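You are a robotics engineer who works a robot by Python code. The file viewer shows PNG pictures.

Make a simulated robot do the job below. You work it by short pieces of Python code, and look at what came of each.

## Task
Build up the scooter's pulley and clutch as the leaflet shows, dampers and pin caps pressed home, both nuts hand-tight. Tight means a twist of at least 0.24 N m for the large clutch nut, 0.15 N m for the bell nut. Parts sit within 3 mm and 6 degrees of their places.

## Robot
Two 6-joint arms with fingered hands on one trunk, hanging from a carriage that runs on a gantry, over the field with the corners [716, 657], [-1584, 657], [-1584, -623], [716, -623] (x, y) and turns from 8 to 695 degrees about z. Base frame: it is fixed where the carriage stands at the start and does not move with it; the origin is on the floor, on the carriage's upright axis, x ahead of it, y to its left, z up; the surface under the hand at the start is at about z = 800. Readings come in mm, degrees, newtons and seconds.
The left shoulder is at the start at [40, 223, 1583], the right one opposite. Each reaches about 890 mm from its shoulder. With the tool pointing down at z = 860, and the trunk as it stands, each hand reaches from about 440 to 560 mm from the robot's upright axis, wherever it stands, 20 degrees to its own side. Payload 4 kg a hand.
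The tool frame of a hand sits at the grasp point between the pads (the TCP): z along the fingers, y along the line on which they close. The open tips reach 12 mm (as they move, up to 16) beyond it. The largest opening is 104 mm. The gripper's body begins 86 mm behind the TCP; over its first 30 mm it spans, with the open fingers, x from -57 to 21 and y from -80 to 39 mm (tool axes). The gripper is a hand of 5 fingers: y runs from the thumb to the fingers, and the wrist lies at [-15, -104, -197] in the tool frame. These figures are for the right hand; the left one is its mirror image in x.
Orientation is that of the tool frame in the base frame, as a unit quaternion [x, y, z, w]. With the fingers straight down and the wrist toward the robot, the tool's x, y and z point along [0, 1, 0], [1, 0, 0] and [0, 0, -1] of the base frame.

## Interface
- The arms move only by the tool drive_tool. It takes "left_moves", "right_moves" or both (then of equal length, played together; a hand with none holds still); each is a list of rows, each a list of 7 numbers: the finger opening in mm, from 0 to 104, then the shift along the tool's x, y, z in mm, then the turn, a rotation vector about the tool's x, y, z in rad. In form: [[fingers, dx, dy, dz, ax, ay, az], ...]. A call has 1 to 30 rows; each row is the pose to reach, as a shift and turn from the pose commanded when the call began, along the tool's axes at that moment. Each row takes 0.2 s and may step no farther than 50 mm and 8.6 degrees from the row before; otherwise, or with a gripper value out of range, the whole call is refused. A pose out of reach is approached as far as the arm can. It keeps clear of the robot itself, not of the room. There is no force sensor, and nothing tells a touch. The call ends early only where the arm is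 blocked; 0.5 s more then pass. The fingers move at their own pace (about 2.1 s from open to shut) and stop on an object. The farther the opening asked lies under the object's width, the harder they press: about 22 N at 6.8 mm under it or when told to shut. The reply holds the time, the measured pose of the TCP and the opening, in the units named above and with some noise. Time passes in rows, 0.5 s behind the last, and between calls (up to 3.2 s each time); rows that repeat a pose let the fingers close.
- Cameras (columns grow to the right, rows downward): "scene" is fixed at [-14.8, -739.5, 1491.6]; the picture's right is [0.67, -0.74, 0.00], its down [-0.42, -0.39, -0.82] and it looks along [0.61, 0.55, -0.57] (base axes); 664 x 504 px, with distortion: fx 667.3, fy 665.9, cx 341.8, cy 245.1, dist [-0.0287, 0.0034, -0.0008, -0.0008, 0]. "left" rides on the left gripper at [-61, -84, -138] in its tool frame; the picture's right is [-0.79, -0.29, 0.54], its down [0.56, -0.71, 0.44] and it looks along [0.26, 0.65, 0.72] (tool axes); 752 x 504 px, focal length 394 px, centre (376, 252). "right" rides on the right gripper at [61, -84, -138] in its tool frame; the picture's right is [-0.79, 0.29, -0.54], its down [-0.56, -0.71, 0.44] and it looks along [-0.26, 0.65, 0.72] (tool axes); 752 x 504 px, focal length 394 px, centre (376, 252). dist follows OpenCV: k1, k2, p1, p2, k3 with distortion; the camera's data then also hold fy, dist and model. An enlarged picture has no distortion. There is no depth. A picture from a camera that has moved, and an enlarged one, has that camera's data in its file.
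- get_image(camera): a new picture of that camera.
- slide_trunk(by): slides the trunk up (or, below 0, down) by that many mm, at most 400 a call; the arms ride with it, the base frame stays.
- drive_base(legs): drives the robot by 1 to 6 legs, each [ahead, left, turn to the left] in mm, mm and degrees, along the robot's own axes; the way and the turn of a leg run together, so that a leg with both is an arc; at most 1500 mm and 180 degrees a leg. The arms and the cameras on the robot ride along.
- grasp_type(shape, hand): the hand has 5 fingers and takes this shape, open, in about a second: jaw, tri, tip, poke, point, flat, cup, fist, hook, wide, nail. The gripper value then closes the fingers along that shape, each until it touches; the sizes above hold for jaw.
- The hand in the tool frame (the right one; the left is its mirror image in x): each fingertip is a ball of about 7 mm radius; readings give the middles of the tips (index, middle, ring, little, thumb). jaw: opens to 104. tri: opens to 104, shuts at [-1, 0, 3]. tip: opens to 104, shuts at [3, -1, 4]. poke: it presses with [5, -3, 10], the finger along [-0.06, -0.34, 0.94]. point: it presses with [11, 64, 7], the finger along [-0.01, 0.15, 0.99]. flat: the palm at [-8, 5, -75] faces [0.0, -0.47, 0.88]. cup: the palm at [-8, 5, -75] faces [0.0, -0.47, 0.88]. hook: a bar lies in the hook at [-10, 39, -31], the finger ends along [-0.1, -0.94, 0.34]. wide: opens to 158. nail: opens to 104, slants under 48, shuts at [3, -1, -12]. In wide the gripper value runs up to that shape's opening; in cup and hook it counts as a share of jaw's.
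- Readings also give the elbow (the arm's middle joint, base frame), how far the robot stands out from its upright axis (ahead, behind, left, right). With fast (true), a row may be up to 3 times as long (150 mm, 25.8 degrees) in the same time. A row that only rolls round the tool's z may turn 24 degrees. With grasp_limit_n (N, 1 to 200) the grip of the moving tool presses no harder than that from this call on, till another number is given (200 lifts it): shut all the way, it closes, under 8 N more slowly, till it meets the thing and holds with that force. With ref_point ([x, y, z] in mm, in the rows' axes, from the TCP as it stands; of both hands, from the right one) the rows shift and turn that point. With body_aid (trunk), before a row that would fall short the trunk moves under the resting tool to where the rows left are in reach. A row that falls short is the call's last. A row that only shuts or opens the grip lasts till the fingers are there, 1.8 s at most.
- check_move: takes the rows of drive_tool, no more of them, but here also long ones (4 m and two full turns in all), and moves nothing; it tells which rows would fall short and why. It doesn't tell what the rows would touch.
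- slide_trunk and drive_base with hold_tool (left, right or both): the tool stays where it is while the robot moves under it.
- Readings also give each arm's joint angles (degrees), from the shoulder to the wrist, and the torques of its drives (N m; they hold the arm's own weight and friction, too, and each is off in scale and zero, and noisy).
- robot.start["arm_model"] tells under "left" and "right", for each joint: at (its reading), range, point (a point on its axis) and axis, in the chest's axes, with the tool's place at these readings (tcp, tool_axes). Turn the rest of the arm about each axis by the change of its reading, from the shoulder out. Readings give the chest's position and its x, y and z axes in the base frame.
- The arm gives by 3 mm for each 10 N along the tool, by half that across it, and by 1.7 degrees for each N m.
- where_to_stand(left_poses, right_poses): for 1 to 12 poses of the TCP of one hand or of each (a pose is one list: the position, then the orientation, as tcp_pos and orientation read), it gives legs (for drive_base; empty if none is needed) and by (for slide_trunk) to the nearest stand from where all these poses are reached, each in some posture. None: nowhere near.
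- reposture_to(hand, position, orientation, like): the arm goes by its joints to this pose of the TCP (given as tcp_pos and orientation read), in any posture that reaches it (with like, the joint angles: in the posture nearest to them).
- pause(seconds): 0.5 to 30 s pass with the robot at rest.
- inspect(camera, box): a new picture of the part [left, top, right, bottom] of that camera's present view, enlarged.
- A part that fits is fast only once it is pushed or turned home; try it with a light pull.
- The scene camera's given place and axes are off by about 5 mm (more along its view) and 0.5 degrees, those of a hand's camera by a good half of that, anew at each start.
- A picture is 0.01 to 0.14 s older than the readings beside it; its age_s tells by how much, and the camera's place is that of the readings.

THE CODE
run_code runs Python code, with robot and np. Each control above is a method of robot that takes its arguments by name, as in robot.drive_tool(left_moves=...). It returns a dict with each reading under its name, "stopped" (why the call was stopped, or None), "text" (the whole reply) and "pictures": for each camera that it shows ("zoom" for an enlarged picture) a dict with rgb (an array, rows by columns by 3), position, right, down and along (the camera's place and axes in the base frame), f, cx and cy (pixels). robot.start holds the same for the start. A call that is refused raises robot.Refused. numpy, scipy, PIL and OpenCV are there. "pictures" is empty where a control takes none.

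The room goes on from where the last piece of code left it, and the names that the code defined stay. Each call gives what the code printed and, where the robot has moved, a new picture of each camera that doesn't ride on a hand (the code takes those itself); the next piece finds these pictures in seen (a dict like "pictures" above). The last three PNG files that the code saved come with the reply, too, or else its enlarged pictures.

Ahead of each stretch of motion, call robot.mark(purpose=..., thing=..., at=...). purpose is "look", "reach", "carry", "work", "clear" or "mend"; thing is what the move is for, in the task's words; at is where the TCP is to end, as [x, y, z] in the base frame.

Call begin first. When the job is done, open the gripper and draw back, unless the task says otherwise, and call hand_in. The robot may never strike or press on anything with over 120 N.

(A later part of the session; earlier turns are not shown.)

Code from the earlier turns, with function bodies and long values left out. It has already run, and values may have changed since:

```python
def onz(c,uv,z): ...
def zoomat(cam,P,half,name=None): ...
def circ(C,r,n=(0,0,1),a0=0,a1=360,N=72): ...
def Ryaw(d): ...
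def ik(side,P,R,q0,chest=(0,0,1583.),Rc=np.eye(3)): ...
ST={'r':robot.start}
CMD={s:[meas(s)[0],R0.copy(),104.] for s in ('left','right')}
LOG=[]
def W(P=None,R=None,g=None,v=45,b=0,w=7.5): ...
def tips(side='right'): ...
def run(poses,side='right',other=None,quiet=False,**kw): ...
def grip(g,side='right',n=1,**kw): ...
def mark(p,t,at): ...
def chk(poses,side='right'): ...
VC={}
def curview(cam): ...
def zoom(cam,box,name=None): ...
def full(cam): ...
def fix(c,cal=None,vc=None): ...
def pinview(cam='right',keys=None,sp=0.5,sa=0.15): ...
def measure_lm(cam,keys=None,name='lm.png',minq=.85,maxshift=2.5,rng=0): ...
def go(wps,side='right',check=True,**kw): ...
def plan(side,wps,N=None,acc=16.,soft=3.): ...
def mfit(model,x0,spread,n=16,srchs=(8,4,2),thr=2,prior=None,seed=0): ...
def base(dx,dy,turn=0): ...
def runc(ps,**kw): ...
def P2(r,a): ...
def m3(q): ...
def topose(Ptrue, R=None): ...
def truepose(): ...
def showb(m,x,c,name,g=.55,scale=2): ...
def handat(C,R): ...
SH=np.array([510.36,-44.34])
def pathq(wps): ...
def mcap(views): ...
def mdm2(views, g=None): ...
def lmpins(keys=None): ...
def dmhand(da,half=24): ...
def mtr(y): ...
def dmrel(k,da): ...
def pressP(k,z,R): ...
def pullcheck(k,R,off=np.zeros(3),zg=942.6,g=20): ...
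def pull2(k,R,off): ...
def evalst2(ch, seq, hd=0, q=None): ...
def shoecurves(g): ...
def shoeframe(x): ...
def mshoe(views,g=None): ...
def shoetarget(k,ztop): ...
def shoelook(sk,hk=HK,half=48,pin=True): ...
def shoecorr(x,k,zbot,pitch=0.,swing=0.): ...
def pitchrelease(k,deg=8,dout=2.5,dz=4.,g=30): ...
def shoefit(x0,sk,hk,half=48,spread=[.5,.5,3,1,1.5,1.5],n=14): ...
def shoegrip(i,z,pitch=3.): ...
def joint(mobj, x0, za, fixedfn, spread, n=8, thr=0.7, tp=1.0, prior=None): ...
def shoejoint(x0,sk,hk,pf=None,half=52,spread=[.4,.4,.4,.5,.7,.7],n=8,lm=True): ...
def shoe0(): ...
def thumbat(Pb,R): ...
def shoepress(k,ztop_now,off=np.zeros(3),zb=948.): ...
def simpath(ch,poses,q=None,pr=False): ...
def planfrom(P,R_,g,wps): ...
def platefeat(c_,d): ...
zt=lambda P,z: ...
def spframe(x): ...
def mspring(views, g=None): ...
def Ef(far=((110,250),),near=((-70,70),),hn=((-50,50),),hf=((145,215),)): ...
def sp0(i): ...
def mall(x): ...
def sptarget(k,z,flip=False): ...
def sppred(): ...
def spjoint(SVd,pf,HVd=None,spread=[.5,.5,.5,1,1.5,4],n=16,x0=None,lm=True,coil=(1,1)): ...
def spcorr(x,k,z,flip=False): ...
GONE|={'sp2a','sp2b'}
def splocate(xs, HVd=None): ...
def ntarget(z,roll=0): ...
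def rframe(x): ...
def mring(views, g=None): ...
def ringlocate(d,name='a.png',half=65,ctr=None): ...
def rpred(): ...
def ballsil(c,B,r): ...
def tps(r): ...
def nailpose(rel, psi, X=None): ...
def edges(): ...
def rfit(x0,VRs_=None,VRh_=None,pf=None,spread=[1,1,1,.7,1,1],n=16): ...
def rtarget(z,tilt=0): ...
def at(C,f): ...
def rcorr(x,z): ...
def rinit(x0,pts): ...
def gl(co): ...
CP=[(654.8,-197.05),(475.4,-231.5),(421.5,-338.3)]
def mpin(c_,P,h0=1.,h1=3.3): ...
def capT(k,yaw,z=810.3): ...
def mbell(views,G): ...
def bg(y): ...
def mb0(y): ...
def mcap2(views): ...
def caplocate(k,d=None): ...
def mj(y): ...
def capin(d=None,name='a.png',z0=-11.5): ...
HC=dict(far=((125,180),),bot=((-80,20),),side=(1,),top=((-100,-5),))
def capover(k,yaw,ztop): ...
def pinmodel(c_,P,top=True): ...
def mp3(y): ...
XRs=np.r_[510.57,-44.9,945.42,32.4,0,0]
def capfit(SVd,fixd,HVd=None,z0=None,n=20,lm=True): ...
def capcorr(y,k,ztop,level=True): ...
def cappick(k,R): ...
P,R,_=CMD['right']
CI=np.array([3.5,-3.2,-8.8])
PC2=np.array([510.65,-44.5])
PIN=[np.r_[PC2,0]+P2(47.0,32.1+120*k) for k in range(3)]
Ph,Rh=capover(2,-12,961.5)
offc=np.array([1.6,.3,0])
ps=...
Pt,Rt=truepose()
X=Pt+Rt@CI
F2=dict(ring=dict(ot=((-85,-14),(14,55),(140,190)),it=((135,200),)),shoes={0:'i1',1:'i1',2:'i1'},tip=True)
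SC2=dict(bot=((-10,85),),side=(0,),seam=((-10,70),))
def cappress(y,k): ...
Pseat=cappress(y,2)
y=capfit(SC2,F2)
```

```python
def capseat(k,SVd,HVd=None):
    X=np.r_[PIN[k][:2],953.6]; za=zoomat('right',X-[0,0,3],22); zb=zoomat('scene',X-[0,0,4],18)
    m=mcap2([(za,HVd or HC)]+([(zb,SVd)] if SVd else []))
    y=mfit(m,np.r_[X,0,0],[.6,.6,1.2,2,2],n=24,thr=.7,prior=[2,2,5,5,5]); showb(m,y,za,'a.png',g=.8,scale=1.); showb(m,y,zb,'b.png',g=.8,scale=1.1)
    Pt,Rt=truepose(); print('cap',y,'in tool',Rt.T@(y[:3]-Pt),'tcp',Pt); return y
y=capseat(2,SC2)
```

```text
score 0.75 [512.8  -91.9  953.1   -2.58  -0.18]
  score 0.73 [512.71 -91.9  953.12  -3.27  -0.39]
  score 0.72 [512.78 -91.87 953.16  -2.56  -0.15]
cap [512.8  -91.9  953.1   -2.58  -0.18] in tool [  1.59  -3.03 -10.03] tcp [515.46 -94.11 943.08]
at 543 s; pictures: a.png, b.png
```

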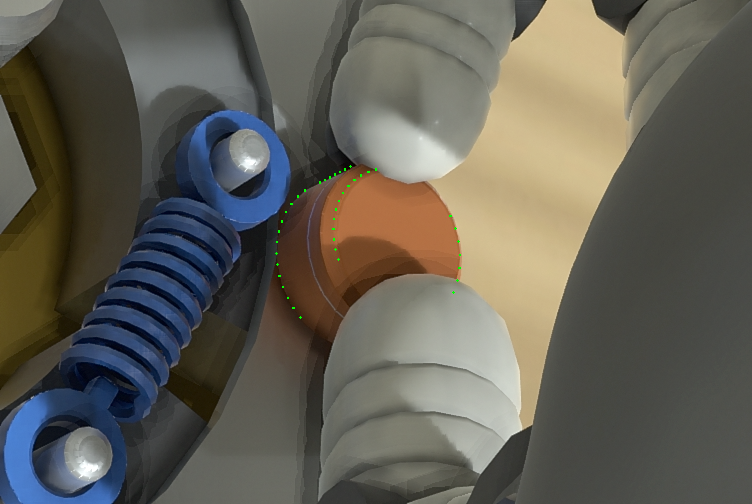

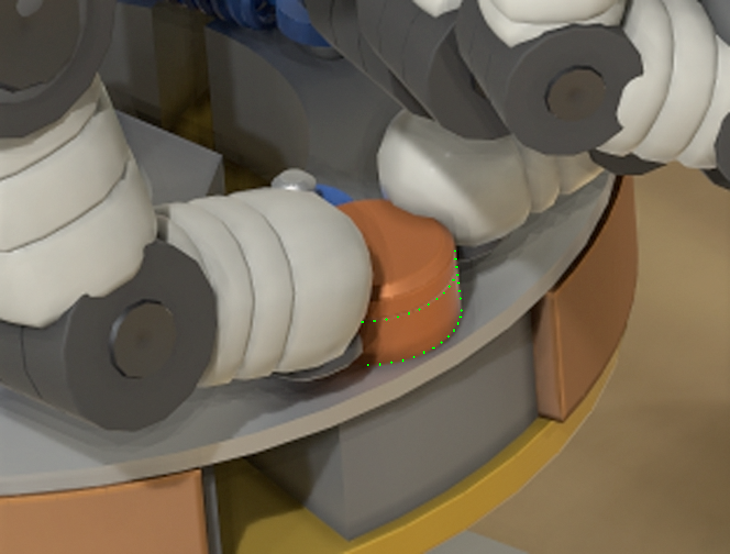

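```python
def cappull(Ps,top=1.8):
    R=CMD['right'][1]; z0=CMD['right'][0][2]-Ps[2]
    run([(Ps+[0,0,d_],R,0) for d_ in np.r_[np.linspace(z0,-1.5,4)[1:],0,top*.6,top]],grasp_limit_n=4)
    print(tips()[[0,4]],ST['r']['right_joint torques'])
def pinfix(fixd):
    VC.pop(curview('right'),None); Pt,Rt=truepose(); X=Pt+Rt@CI; zr_=zoomat('right',(X+np.r_[SH,948])/2,58)
    fx=lambda: mring([(zr_,fixd['ring'])])(XRs)+platefeat(zr_,{'shoes':fixd.get('shoes',{}),'tip':fixd.get('tip',False)})
    t=mfit(lambda t:[(c_,P-t) for c_,P in fx()],np.zeros(3),[1.5,1.5,1.5],n=20,thr=.7,prior=[2,2,1.5]); VC[curview('right')]=np.r_[t,0,0,0]; showb(lambda y:fx(),None,zr_,'c.png',g=.8,scale=1.1)
cappull(Pseat); pinfix(F2); y=capseat(2,SC2)
```

```text
right t 544.7 tcp [515.7 -96.4 946.1] err [-0.88 -0.86 -0.86] rot err [-0.07  0.09 -0.18] yaw -12.2 w 6.4 stopped None
[[  7.2   7.9 -11.6]
 [ -1.5 -14.5 -13. ]] [-0.55, 8.32, 2.08, 7.0, -1.29, 0.71, 0.05]
  score 0.78 [0.73 0.7  0.14]
  score 0.77 [0.72 0.71 0.14]
  score 0.77 [0.73 0.71 0.14]
  score 0.71 [512.92 -91.56 953.32  -0.11   1.85]
  score 0.70 [512.97 -91.57 953.33   0.38   1.5 ]
  score 0.70 [512.97 -91.56 953.31   0.36   1.69]
cap [512.92 -91.56 953.32  -0.11   1.85] in tool [ 2.67 -2.7  -7.54] tcp [514.97 -94.76 945.78]
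at 545 s; pictures: scene, c.png, a.png, b.png
```

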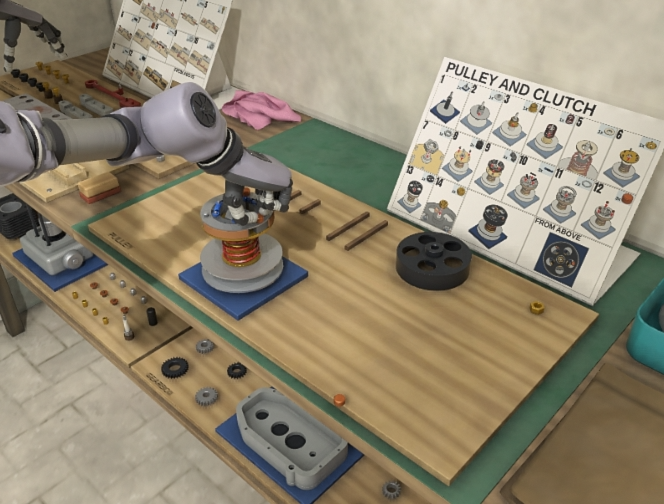

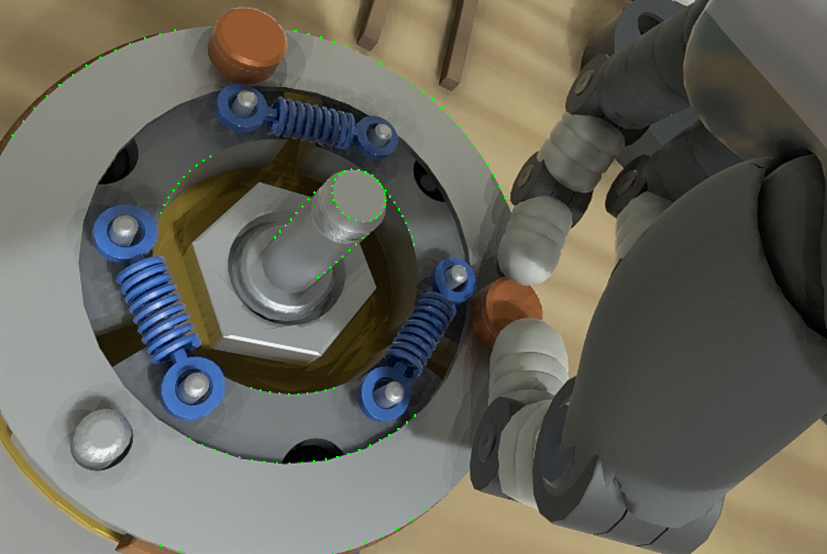

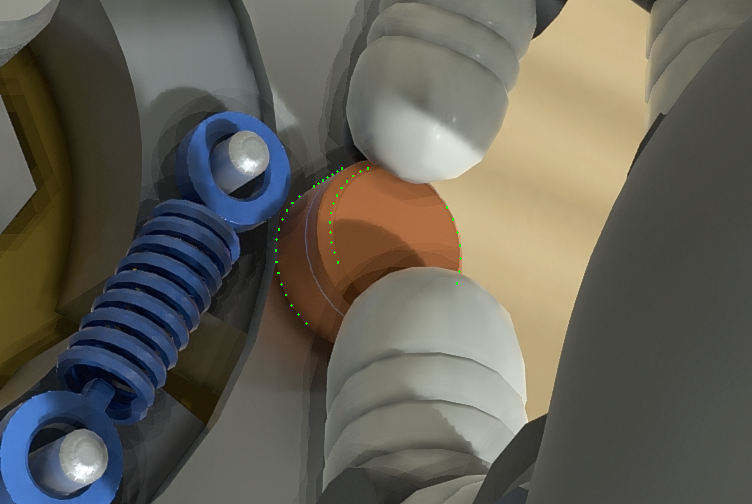

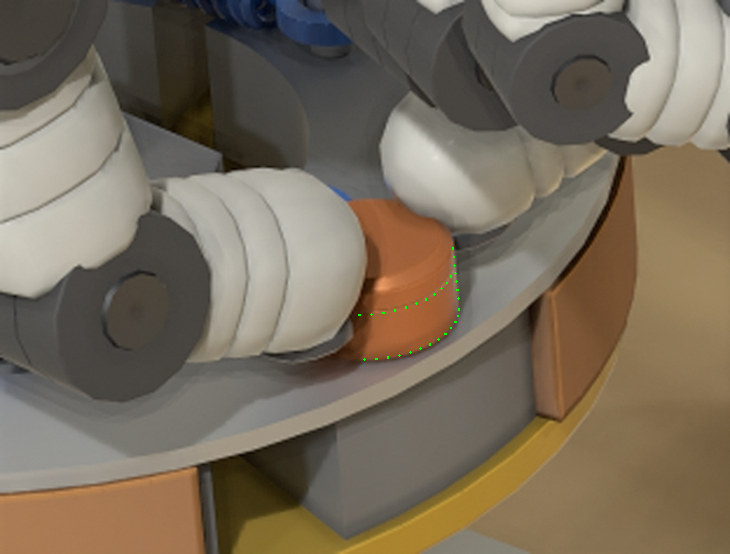

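```python
P,R,_=CMD['right']
mark('clear','second pin cap',P+[-6,-30,28])
run([(P+[0,0,-.5],R,12),(P+[0,0,-.5],R,23),(P,R,26)],quiet=True)
go([W(P+[0,-1,13],R,26,v=10,b=5),W(P+[-6,-30,28],Ryaw(-4),26,v=22)])
zb=zoomat('scene',np.r_[PIN[2][:2],950],16)
m=mcap2([(zb,dict(bot=((-80,80),),side=(0,1),top=((110,250),),seam=((-70,70),)))])
y=mfit(m,np.r_[PIN[2][:2],953.6,0,0],[.3,.3,.7,1,1],n=16,thr=.7,prior=[.5,.5,9,9,9]); showb(m,y,zb,'b.png',g=.8,scale=1.1)
zl=zoom('scene',[525,228,605,296],'c.png')
for st in [(200,240,1462),(200,270,1462),(170,250,1462),(170,220,1462),(230,230,1462),(140,240,1462),(200,255,1445)]:
    print(st,[evalst2(st,[((*CP[2],z),y) for z in (811,870)])[0] for y in (20,40,60)],[evalst2(st,[((*PIN[1][:2],z),y) for z in (936,975)])[0] for y in (58,70)])
```

```text
right t 548.5 tcp [ 509.4 -125.6  974.7] err [-1.18 -0.06 -0.26] rot err [-0.24  0.09 -0.13] yaw -4.1 w 24.1 stopped None
  score 0.62 [512.71 -91.93 953.69   0.46   0.46]
  score 0.62 [512.89 -91.71 953.5    0.39   0.51]
  score 0.61 [512.93 -91.66 953.45   0.56   0.58]
(200, 240, 1462) [[28, 18], [37, 35], [24, 45]] [[19, 12], [21, 14]]
(200, 270, 1462) [[35, 25], [22, 41], [-8, 36]] [[20, 14], [23, 16]]
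(170, 250, 1462) [[32, 23], [30, 43], [-3, 41]] [[23, 16], [25, 18]]
(170, 220, 1462) [[27, 18], [42, 38], [30, 48]] [[21, 15], [23, 17]]
(230, 230, 1462) [[25, 15], [42, 27], [34, 36]] [[16, 9], [17, 10]]
(140, 240, 1462) [[33, 25], [30, 45], [-4, 40]] [[24, 19], [26, 22]]
(200, 255, 1445) [[29, 19], [38, 33], [25, 44]] [[17, 10], [19, 12]]
at 549 s; pictures: scene, b.png, c.png
```

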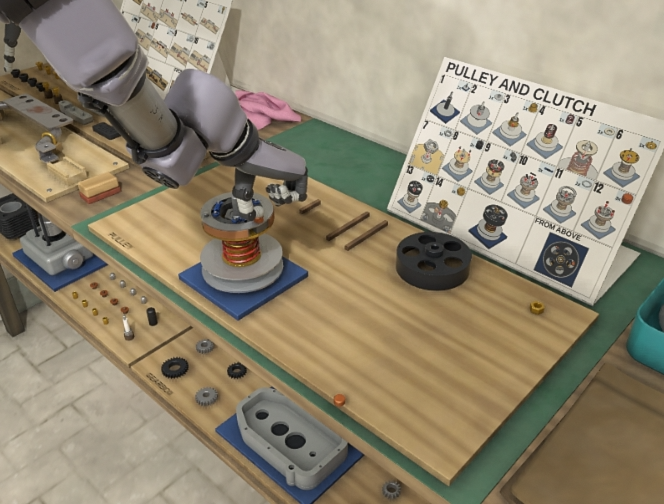

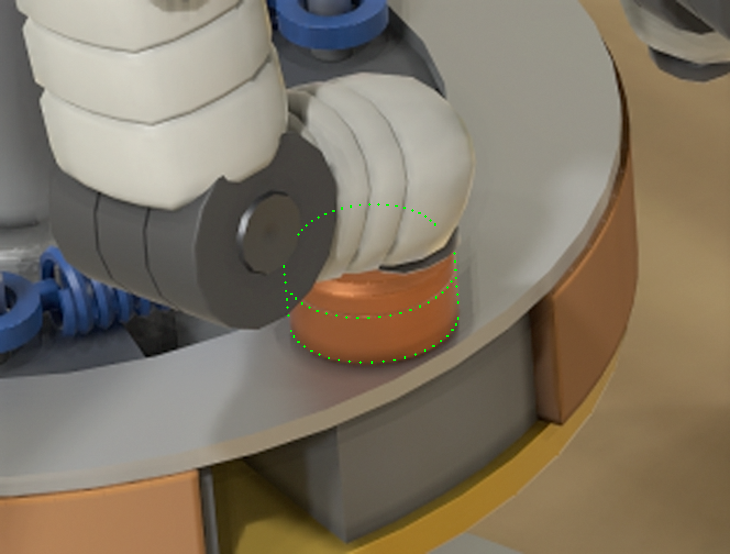

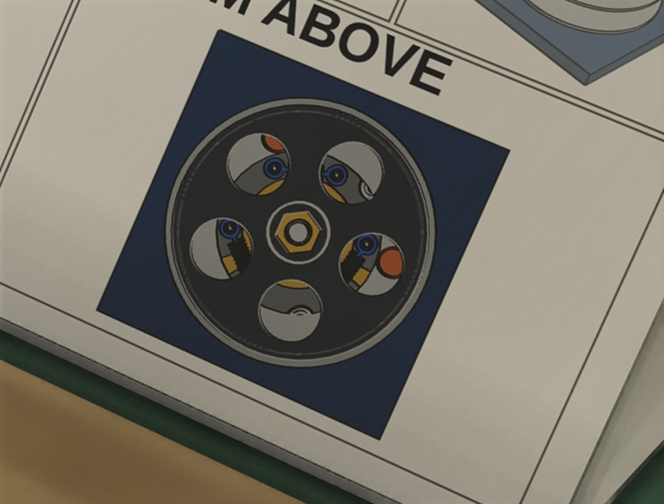

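```python
zg=zoomat('scene',[380,-380,825],70,'c.png'); cs=fix(full('scene'))
for uv in [(262,388),(300,402),(345,440),(348,462)]: print(uv,onz(cs,uv,835).round(),onz(cs,uv,850).round())
```

```text
(262, 388) [ 358. -260.  835.] [ 349. -271.  850.]
(300, 402) [ 374. -313.  835.] [ 365. -323.  850.]
(345, 440) [ 369. -395.  835.] [ 360. -403.  850.]
(348, 462) [ 348. -419.  835.] [ 340. -426.  850.]
at 549 s; pictures: c.png
```

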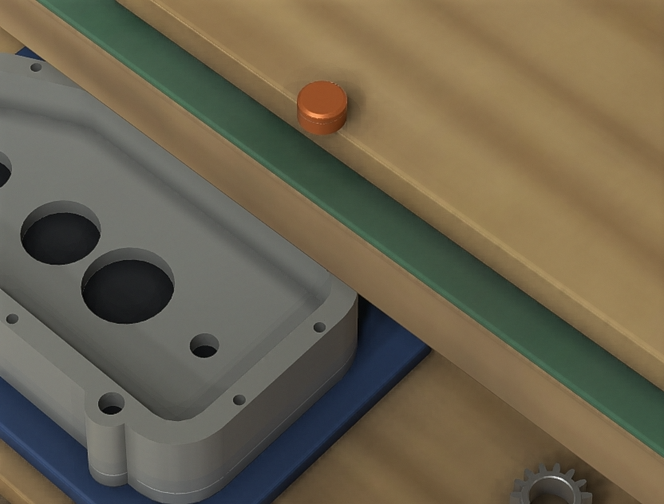

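```python
Tc,Rc=capT(2,62)
mark('reach','third pin cap',Tc); GONE.add('cap3') if isinstance(GONE,set) else GONE.append('cap3')
ch=ST['r']['chest position']; base(195-ch[0],232-ch[1])
ps=plan('right',[W(Tc+[12,22,95],Ryaw(52),26,v=45,b=40),W(Tc+[1.5,.3,13],Rc,26,v=22)])
for p in ps: print(np.round(p[0]),end=' ')
runc(ps)
if measure_lm('right',name=None,maxshift=4,rng=3,minq=.93): pinview(sp=.8,sa=.12)
zb=zoomat('scene',[*CP[2],828],40,'b.png')
Pt,Rt=caplocate(2)
```

```text
base [192.5, 234.2, -0.2] [194.7, 232.7, 1460.7] None
right t 549.9 tcp [ 477.4 -227.3  974.6] err [0. 0. 0.] rot err [-0.24  0.09 -0.13] yaw -4.1 w 24.1 stopped None
[ 476. -230.  973.] [ 473. -237.  967.] [ 468. -249.  958.] [ 463. -260.  949.] [ 457. -272.  939.] [ 452. -284.  930.] [ 447. -295.  921.] [ 443. -305.  910.] [ 440. -312.  900.] [ 435. -321.  881.] [ 432. -328.  860.] [ 430. -333.  841.] [ 428. -336.  830.] [ 428. -337.  825.] [ 427. -337.  823.] right hand would fall short: row 3, 4 (row 3: the arm can't take that pose from this posture; short by 16.0 mm and 7.0 degrees; another posture of the arm reaches the last pose; with body_aid the robot looks for a place from which the rows are in reach)
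Traceback (most recent call last):
  File "code340", line 6, in <module>
    runc(ps)
    ~~~~^^^^
  File "code128", line 18, in runc
    if 'every' not in t: print(t); raise Exception('out of reach')
                                   ^^^^^^^^^^^^^^^^^^^^^^^^^^^^^^^
Exception: out of reach
at 550 s; pictures: scene
```

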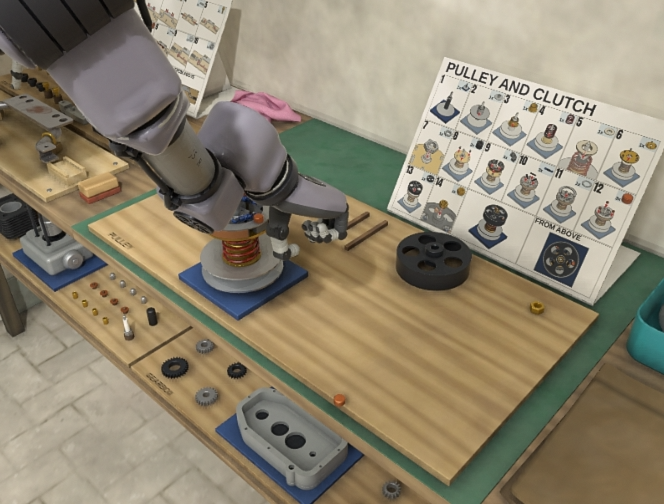

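```python
print(ST['r']['right_joint angles'],[j['range'] for j in robot.start['arm_model']['right']['joints']] if 'joints' in robot.start['arm_model']['right'] else robot.start['arm_model']['right'].keys())
print([np.round(r_['right_joint angles']).tolist() for r_ in LOG[-9:]])
P,R,_=CMD['right']
opts={'A':[W(P+[0,-10,-60],Ryaw(0),26,v=45,b=30),W(Tc+[12,22,70],Ryaw(50),26,v=45,b=30),W(Tc+[1.5,.3,13],Rc,26,v=22)],
'B':[W(P+[-5,-30,-90],Ryaw(5),26,v=45,b=30),W(Tc+[6,10,45],Ryaw(55),26,v=45,b=20),W(Tc+[1.5,.3,13],Rc,26,v=22)],
'C':[W(P+[25,-25,-60],Ryaw(12),26,v=45,b=30),W(Tc+[15,15,55],Ryaw(55),26,v=45,b=20),W(Tc+[1.5,.3,13],Rc,26,v=22)]}
for k_,w_ in opts.items(): print(k_,chk(plan('right',w_)))
```

```text
[-63.1, 74.6, 0.0, 110.7, -27.0, -23.0, 103.4] dict_keys(['at', 'range', 'point', 'axis', 'slides', 'tcp', 'tool_axes'])
[[-29.0, 44.0, 0.0, 78.0, 71.0, -17.0, -29.0], [-29.0, 44.0, 0.0, 78.0, 70.0, -17.0, -28.0], [-44.0, 42.0, 0.0, 118.0, 1.0, -40.0, 50.0], [-43.0, 40.0, 0.0, 117.0, 2.0, -40.0, 48.0], [-42.0, 39.0, 0.0, 116.0, 2.0, -40.0, 46.0], [-43.0, 40.0, 0.0, 117.0, 2.0, -40.0, 48.0], [-43.0, 40.0, 0.0, 117.0, 2.0, -40.0, 48.0], [-63.0, 75.0, 0.0, 111.0, -27.0, -23.0, 103.0], [-63.0, 75.0, 0.0, 111.0, -27.0, -23.0, 103.0]]
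A every row is in reach
B every row is in reach
C every row is in reach
at 550 s; pictures: scene
```

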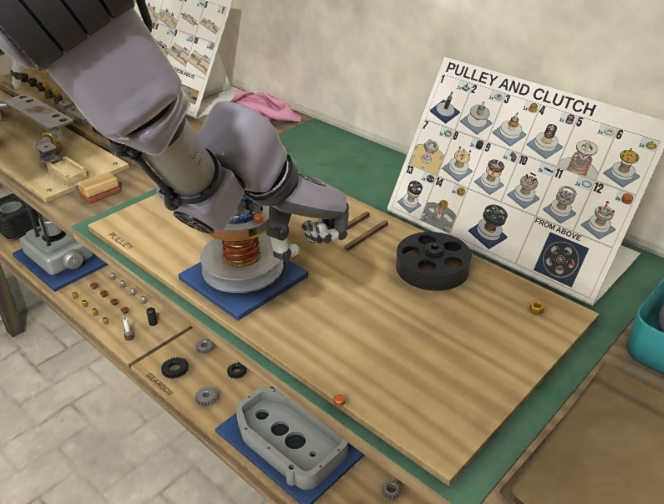

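```python
ch=ST['r']['chest position']
def jm(ps,q=None):
    q=np.array(ST['r']['right_joint angles']) if q is None else q; o=[]; mg=[]
    for P_,R_,*_ in ps:
        q2,e=ik('right',np.array(P_,float),R_,q,np.array(ch,float)); o.append(round(np.abs(q2-q).max())); mg.append(round(m3(q2)) if e<.5 else -round(e)-1); q=q2
    return o,mg,q
for k_,w_ in opts.items():
    o,mg,q=jm(plan('right',w_)); print(k_,o,mg,np.round(q))
sv=CMD['right']; CMD['right']=[Tc,Rc,0]
Ph,Rh=capover(1,66,961.5)
for wp in ([W(Tc+[0,0,8],Rc,0,v=4,b=3),W(Tc+[8,60,70],Rc,0,v=40,b=40),W([445,-160,975],Ryaw(64),0,v=42,b=40),W(Ph+[-8,-22,24],Rh,0,v=35,b=12),W(Ph,Rh,0,v=10)],):
    ps=plan('right',wp); o,mg,q2=jm(ps,q); print(o,mg,np.round(q2)); print([np.round(p[0]).tolist() for p in ps])
CMD['right']=sv
```

```text
A [26, 26, 19, 17, 21, 27, 26, 16, 10, 8, 8, 9, 6, 3, 1] [9, 17, 18, 14, 12, 12, 18, 27, 34, 38, 45, 43, 37, 34, 33] [  -7.   48.    0.   51.  100.  -68. -114.]
B [23, 26, 26, 23, 21, 23, 21, 15, 11, 9, 7, 8, 5, 3, 1] [9, 15, 17, 15, 15, 17, 22, 29, 37, 42, 46, 42, 36, 34, 33] [  -7.   48.    0.   51.  100.  -68. -114.]
C [23, 32, 33, 25, 24, 23, 17, 12, 10, 7, 8, 5, 3, 1] [9, 16, 18, 18, 19, 23, 31, 38, 43, 47, 42, 36, 34, 33] [  -7.   48.    0.   51.  100.  -68. -114.]
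[5, 2, 6, 12, 14, 12, 10, 10, 12, 23, 17, 13, 8, 4, 4, 3, 2, 0] [28, 30, 36, 48, 40, 33, 26, 19, 12, 18, 17, 15, 14, 15, 16, 17, 17, 18] [-26.  26.   0. 126.  52. -74. -53.]
[[426.0, -338.0, 814.0], [426.0, -337.0, 818.0], [427.0, -332.0, 824.0], [429.0, -315.0, 842.0], [432.0, -289.0, 868.0], [436.0, -260.0, 894.0], [439.0, -229.0, 920.0], [442.0, -197.0, 945.0], [445.0, -164.0, 967.0], [450.0, -131.0, 975.0], [456.0, -98.0, 976.0], [462.0, -66.0, 976.0], [465.0, -46.0, 975.0], [468.0, -38.0, 971.0], [470.0, -31.0, 964.0], [472.0, -25.0, 957.0], [473.0, -22.0, 954.0], [474.0, -21.0, 953.0]]
at 550 s; pictures: none, as the robot has not moved
```

```python
ps=plan('right',[W(P+[-5,-30,-90],Ryaw(5),26,v=36,b=30),W(Tc+[6,10,45],Ryaw(55),26,v=45,b=20),W(Tc+[1.5,.3,13],Rc,26,v=22)])
runc(ps)
if measure_lm('right',name=None,maxshift=4,rng=3,minq=.93): pinview(sp=.8,sa=.12)
zb=zoomat('scene',[*CP[2],828],40,'b.png')
Pt,Rt=caplocate(2)
```

```text
right t 553.4 tcp [ 428.7 -337.   824.2] err [1.21 0.44 0.9 ] rot err [-0.06  0.25 -0.24] yaw 61.8 w 24.1 stopped None
  score 0.78 [ 0.05 -1.03 -1.19]
  score 0.78 [ 0.04 -1.04 -1.18]
  score 0.78 [ 0.04 -1.03 -1.19]
tcp [ 426.94 -337.35  822.48] cap top in tool [ 4.34 -3.4   1.1 ] [[7.9, 18.4, -11.7], [1.4, -21.2, -13.2]]
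at 553 s; pictures: scene, b.png, a.png
```

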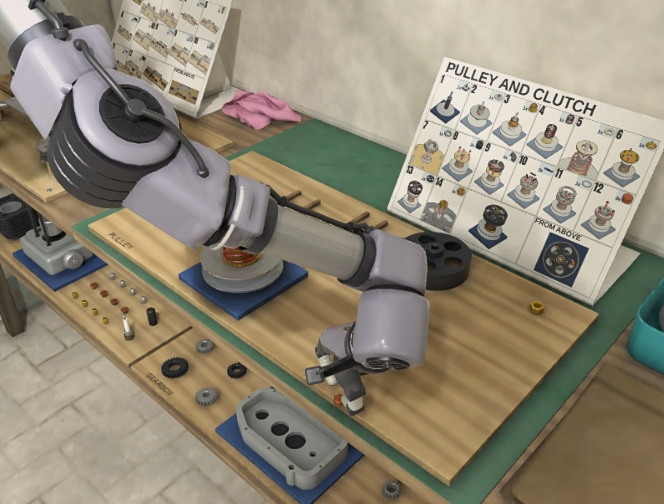

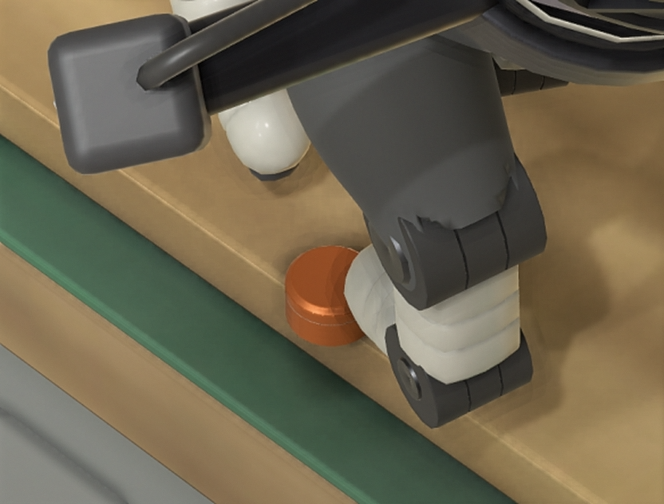

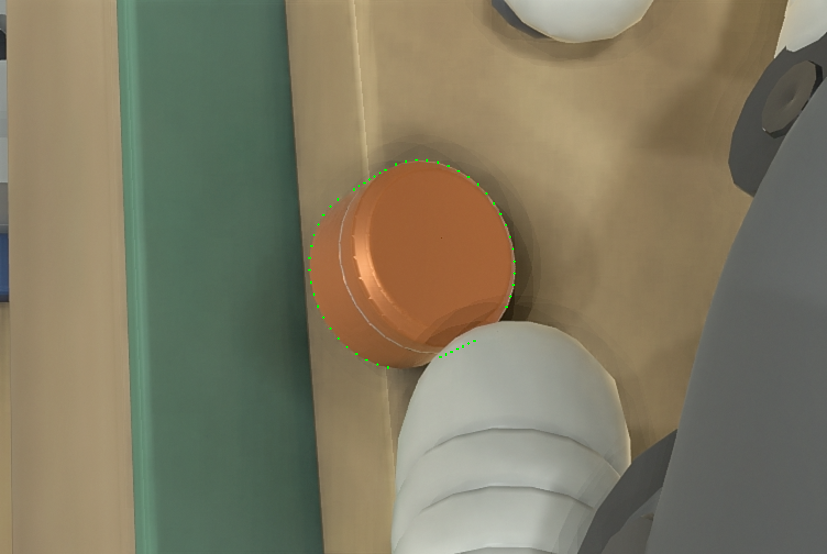

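```python
Tt=np.r_[CP[2],0]-Rc@np.array([4.3,-3.5,0]); Tt[2]=809.8
go([W(topose(Tt),Rc,26,v=5)]); Pt,Rt=caplocate(2)
```

```text
right t 554.5 tcp [ 428.  -336.7  811.3] err [0.51 0.62 0.68] rot err [-0.17  0.28 -0.24] yaw 61.8 w 24.1 stopped None
  score 0.80 [-0.27  0.5  -2.12]
  score 0.79 [-0.32  0.48 -2.04]
  score 0.79 [-0.31  0.47 -2.05]
tcp [ 426.89 -337.23  810.16] cap top in tool [  4.25  -3.52 -11.23] [[7.9, 18.4, -11.7], [1.4, -21.2, -13.2]]
at 555 s; pictures: scene, a.png
```

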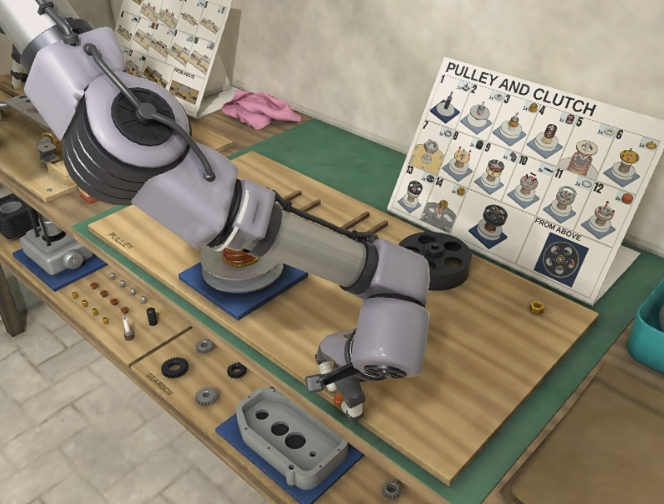

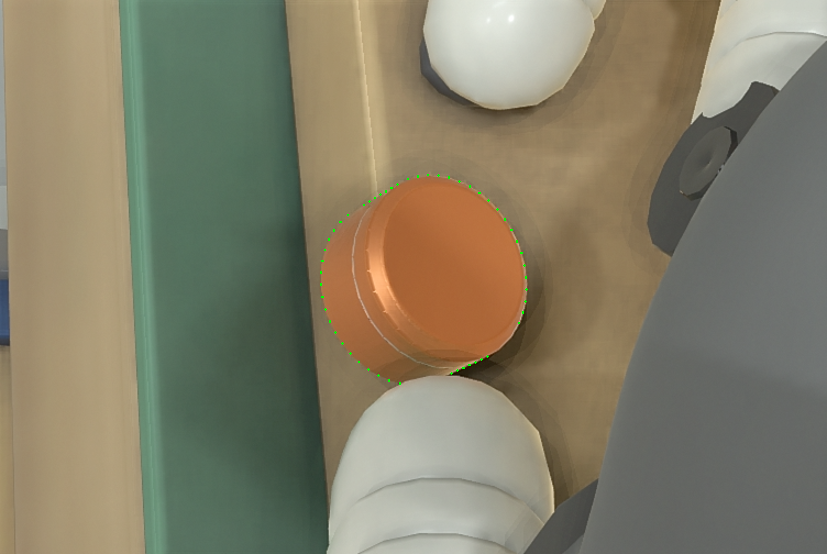

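```python
grip(0,grasp_limit_n=7); print(tips()[[0,4]])
y=capin(HC,z0=-10.5); Pt,Rt=truepose(); assert np.abs((Rt.T@(y[:3]-Pt))[:2]-[3.6,-3.2]).max()<2 and np.abs(y[3:]).max()<8
P,R,_=CMD['right']
PC2=np.array([510.7,-44.6]); PIN=[np.r_[PC2,0]+P2(47.0,32.3+120*k) for k in range(3)]
Ph,Rh=capover(1,71,961.5); offc=np.array([1.2,0,0])
mark('carry','third pin cap',Ph-[0,0,8])
ps=plan('right',[W(P+[0,0,8],R,0,v=4,b=3),W(P+[10,60,70],R,0,v=40,b=40),W([448,-160,972],Ryaw(66),0,v=38,b=40),W(Ph+[-8,-22,22],Rh,0,v=35,b=12),W(Ph+offc,Rh,0,v=10)])
runc(ps); print(tips()[[0,4]])
Pt,Rt=truepose(); X=Pt+Rt@CI; za=zoomat('right',X-[0,0,3],22,'a.png'); zb=zoomat('scene',X-[0,0,5],22,'b.png'); zr_=zoomat('right',(X+np.r_[SH,948])/2,58,'c.png')
```

```text
right t 556.0 tcp [ 428.  -337.   811.7] err [0.51 0.32 1.08] rot err [-0.17  0.28 -0.24] yaw 61.8 w 8.7 stopped None
[[  7.2   8.9 -11.3]
 [ -0.4 -14.8 -12.2]]
  score 0.87 [ 421.78 -339.51  823.85   -0.86   -0.55]
  score 0.87 [ 421.78 -339.5   823.84   -0.89   -0.6 ]
  score 0.86 [ 421.73 -339.52  823.94   -0.83   -0.42]
cap top in tool [  4.06  -3.82 -11.08] tilt [-0.86 -0.55]
right t 560.0 tcp [475.7 -21.4 951.9] err [ 1.06 -0.53 -0.8 ] rot err [-0.19  0.26 -0.34] yaw 70.7 w 6.6 stopped None
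[[  7.    8.5 -11.9]
 [  1.1 -14.8 -13. ]]
at 560 s; pictures: scene, a.png, b.png, c.png
```

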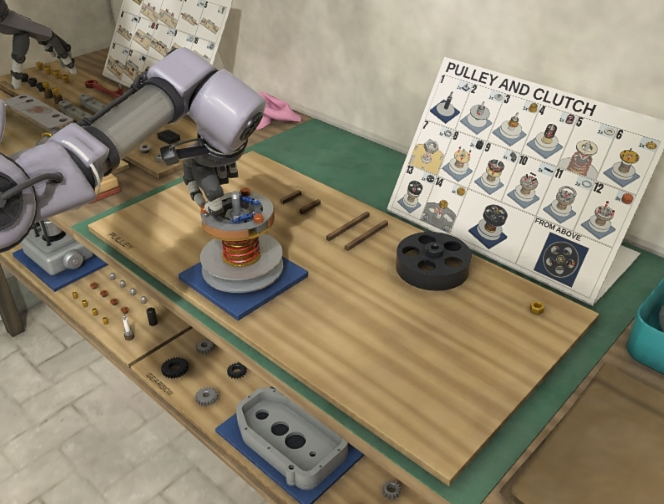

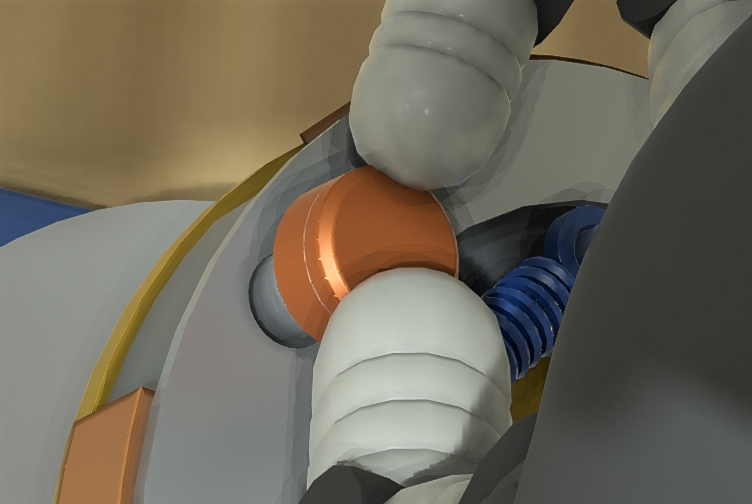

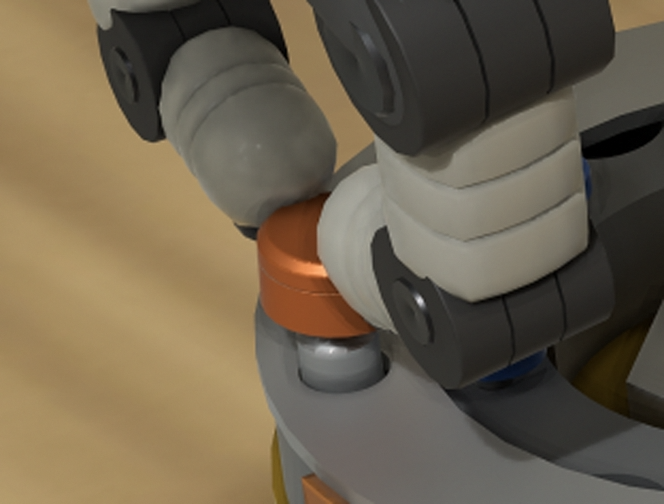

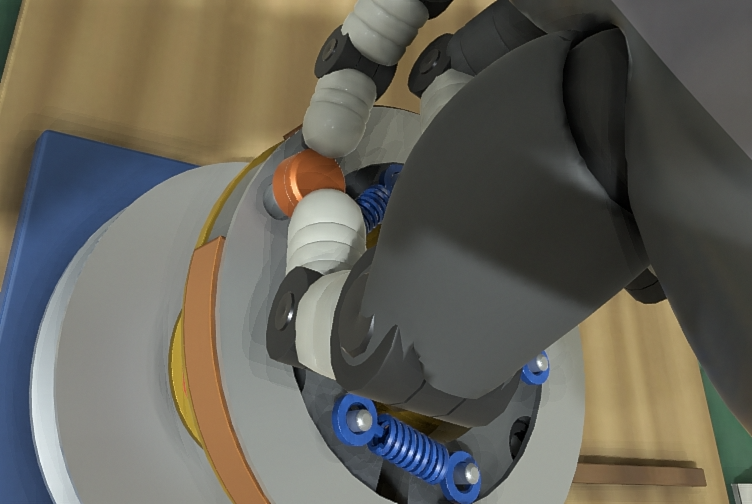

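```python
F1=dict(ring=dict(ot=((138,215),(272,320),(58,70)),it=((182,205),),ib=((270,295),)),shoes={1:'p2',2:'p1 p2'})
SC1=dict(bot=((-80,20),),side=(1,),seam=((-70,0),))
y=capfit(SC1,F1); print(capcorr(y,1,958.5))
za=zoomat('right',np.r_[PIN[1][:2],950],18); zb=zoomat('scene',np.r_[PIN[1][:2],950],14)
def mpn(p):
    v=fix(za)['position'][:2]-p; vb=np.degrees(np.arctan2(v[1],v[0]))
    return pinmodel(zb,p)+[(za,circ(np.r_[p,945.43],4,a0=vb-70,a1=vb+70,N=16))]
pp=mfit(mpn,PIN[1][:2],[.4,.4],n=10,thr=.7); print(PIN[1]); showb(mpn,pp,za,'c.png',g=.8,scale=1)
```

```text
score 0.51 [ 0.86 -0.08 -1.88]
  score 0.49 [ 0.88 -0.23 -1.89]
  score 0.49 [ 0.91 -0.24 -1.93]
  score 0.64 [470.38 -22.86 960.6    2.17  -3.32  -1.1   -0.75   0.7 ]
  score 0.55 [470.29 -23.11 962.02   1.74  -3.13  -0.08  -0.13   0.1 ]
  score 0.54 [471.41 -22.23 959.88   1.98  -3.66  -0.1   -0.13   0.05]
cap [470.38 -22.86 960.6    2.17  -3.32] in tool [ 3.16 -3.19 -8.19] tcp [474.38 -20.91 952.38]
mouth off [1.   0.34] z 952.87
(array([473.61, -21.16, 950.62]), array([[-0.94,  0.33,  0.04],
       [ 0.32,  0.94, -0.06],
       [-0.05, -0.04, -1.  ]]))
  score 0.63 [469.14 -22.75]
  score 0.61 [469.18 -22.7 ]
  score 0.61 [469.17 -22.7 ]
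[469.09 -22.75   0.  ]
at 560 s; pictures: a.png, b.png, c.png
```

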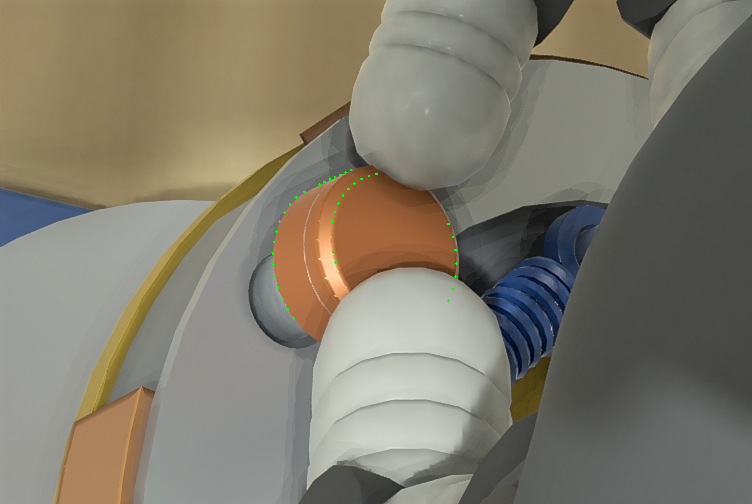

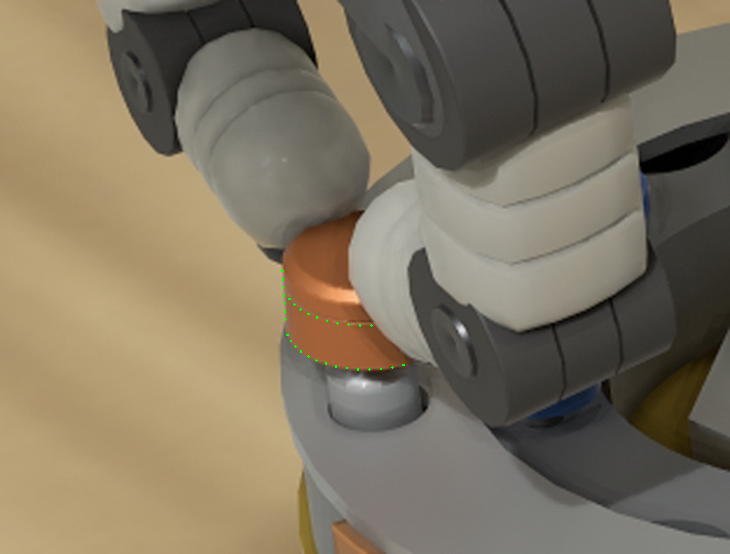

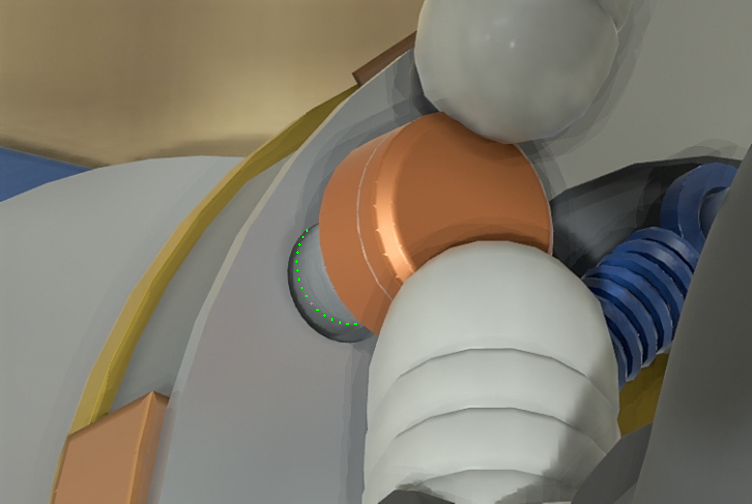

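```python
Ps,R=capcorr(y,1,953.6,level=False); mark('work','third pin cap',Ps)
run([(Ps+[0,0,d_],R,0) for d_ in (6.4,5.4,4.1,2.7,1.3)],quiet=True)
run([(Ps+[0,0,-d_],R,0) for d_ in (1,3.5,6,8,9.3)],grasp_limit_n=21); Pseat=Ps
print(tips()[[0,4]],ST['r']['right_joint torques'])
pinfix(F1); y=capseat(1,SC1)
```

```text
mouth off [1.   0.34] z 952.87
right t 562.4 tcp [475.4 -20.1 941.9] err [1.77 1.1  5.52] rot err [-0.09  0.13 -0.34] yaw 70.7 w 8.9 stopped None
[[  6.9   8.1 -13. ]
 [ -0.9 -14.7 -14.6]] [0.79, 5.25, 2.19, 1.62, -1.48, 0.91, -0.37]
  score 0.55 [ 1.58  0.57 -1.97]
  score 0.55 [ 1.61  0.56 -2.  ]
  score 0.55 [ 1.55  0.68 -1.9 ]
  score 0.64 [469.77 -23.37 954.03   0.87  -1.74]
  score 0.64 [468.31 -24.43 954.42   1.61  -0.41]
  score 0.62 [469.73 -23.4  954.12   0.98  -1.53]
cap [469.77 -23.37 954.03   0.87  -1.74] in tool [  3.26  -4.8  -12.02] tcp [474.42 -19.94 942.  ]
at 562 s; pictures: scene, c.png, a.png, b.png
```

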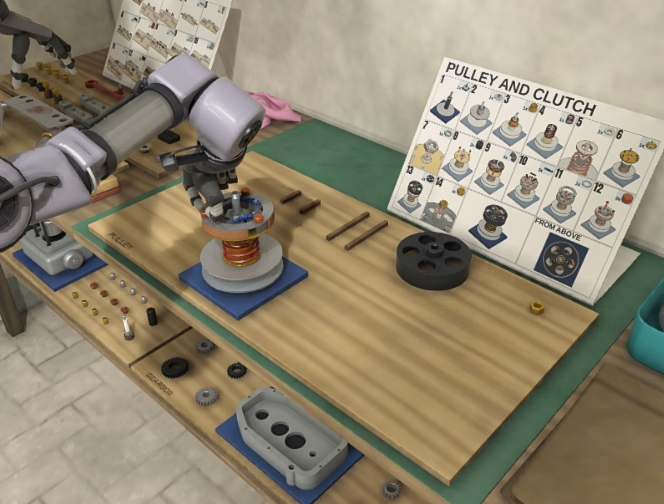

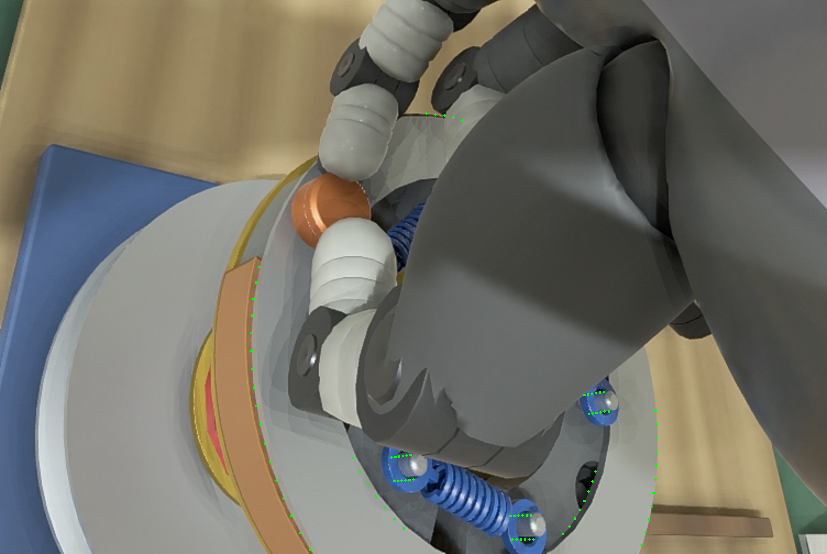

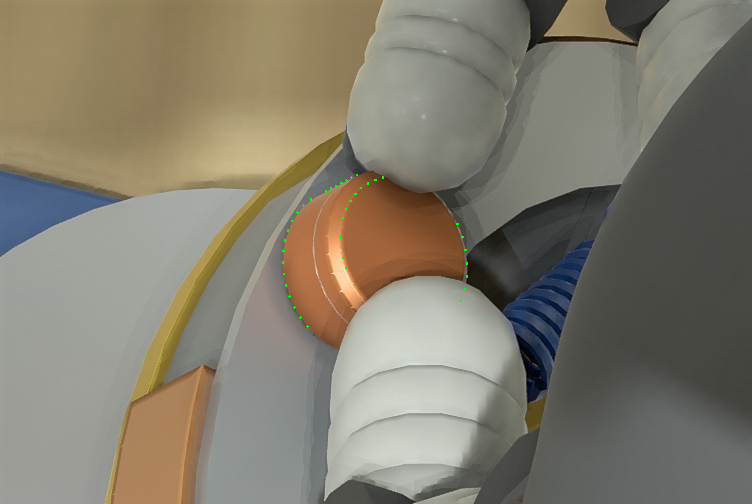

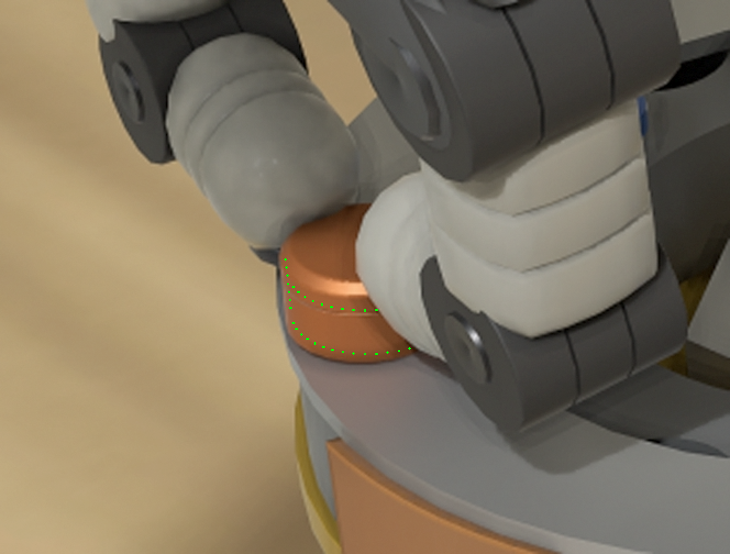

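```python
cappull(Pseat,2.2)
zb=zoomat('scene',np.r_[PIN[1][:2],950],16)
m=mcap2([(zb,dict(bot=((-80,20),),side=(1,),seam=((-70,0),),top=((-120,-95),)))])
y=mfit(m,np.r_[PIN[1][:2],953.6,0,0],[.3,.3,1.5,1,1],n=24,thr=.7,prior=[.3,.3,9,3,3]); showb(m,y,zb,'b.png',g=.8,scale=1.1)
```

```text
right t 564.0 tcp [475.1 -21.3 946.9] err [ 1.47 -0.1  -0.98] rot err [-0.19  0.26 -0.34] yaw 70.7 w 4.9 stopped None
[[  6.8   8.  -11.3]
 [ -0.6 -14.3 -12.9]] [4.18, 6.12, 2.28, 7.85, -0.19, 0.92, -0.02]
  score 0.72 [469.15 -22.6  953.44   2.85  -1.71]
  score 0.72 [469.16 -22.68 953.48   3.17  -2.21]
  score 0.68 [469.21 -22.5  953.35   3.16  -1.06]
at 564 s; pictures: scene, b.png
```

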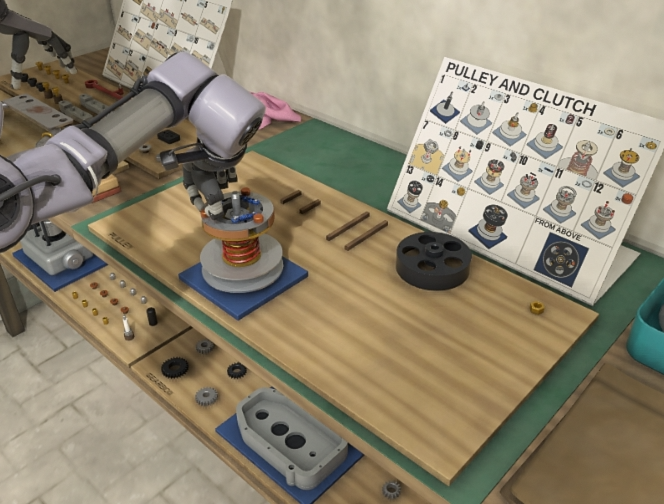

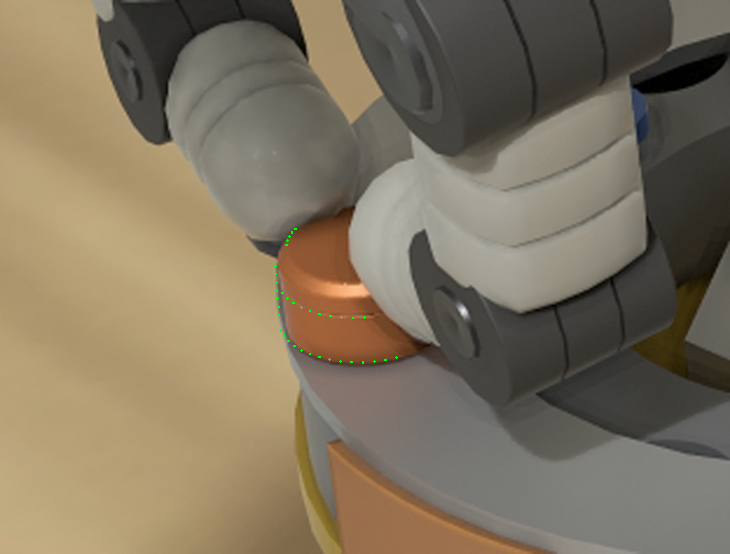

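```python
P,R,_=CMD['right']
mark('clear','third pin cap',P+[6,-4,42])
run([(P+[0,0,-.8],R,12),(P+[0,0,-.8],R,23),(P,R,30)],quiet=True)
go([W(P+[0,0,14],R,34,v=10,b=5),W(P+[6,-4,42],Ryaw(64),44,v=22)])
zs=zoomat('scene',np.r_[SH,948],60,'a.png')
res_=[]
for cz in (1462,1500,1540):
  for cx in (200,240,280,320):
    for cy in (150,200,250,300):
      for yw in (-20,0,20,40,60):
        o=evalst2((cx,cy,cz),[((741,-254,840),yw),((630,-150,1012),yw),((510,-44,1012),yw),((510,-44,953),yw)])[0]
        res_.append((min(o),cx,cy,cz,yw,o))
res_.sort(key=lambda a:-a[0])
for r_ in res_[:10]: print(r_)
for r_ in [r_ for r_ in res_ if r_[3]==1462][:8]: print(r_)
```

```text
right t 567.5 tcp [481.2 -25.6 990.1] err [ 1.57 -0.4   0.22] rot err [-0.17  0.27 -0.13] yaw 63.9 w 41.6 stopped None
(13, 280, 300, 1500, -20, [21, 28, 13, 14])
(13, 280, 300, 1500, 0, [20, 29, 13, 19])
(13, 320, 300, 1540, -20, [15, 30, 13, 13])
(10, 320, 300, 1500, -20, [22, 25, 10, 15])
(9, 200, 300, 1462, -20, [9, 32, 11, 14])
(9, 240, 250, 1500, 0, [21, 29, 11, 9])
(9, 280, 250, 1500, 0, [29, 24, 9, 10])
(9, 280, 250, 1500, 20, [23, 26, 9, 19])
(9, 280, 250, 1540, 0, [13, 31, 11, 9])
(9, 320, 250, 1540, 0, [23, 28, 11, 9])
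(9, 200, 300, 1462, -20, [9, 32, 11, 14])
(8, 200, 250, 1462, 0, [22, 28, 8, 10])
(8, 240, 300, 1462, -20, [28, 26, 8, 15])
(8, 240, 300, 1462, 0, [24, 28, 8, 18])
(7, 280, 300, 1462, 0, [33, 22, 7, 16])
(6, 200, 200, 1462, 20, [24, 27, 7, 6])
(6, 280, 300, 1462, -20, [29, 22, 6, 17])
(5, 240, 250, 1462, 0, [29, 23, 5, 11])
at 567 s; pictures: scene, a.png
```

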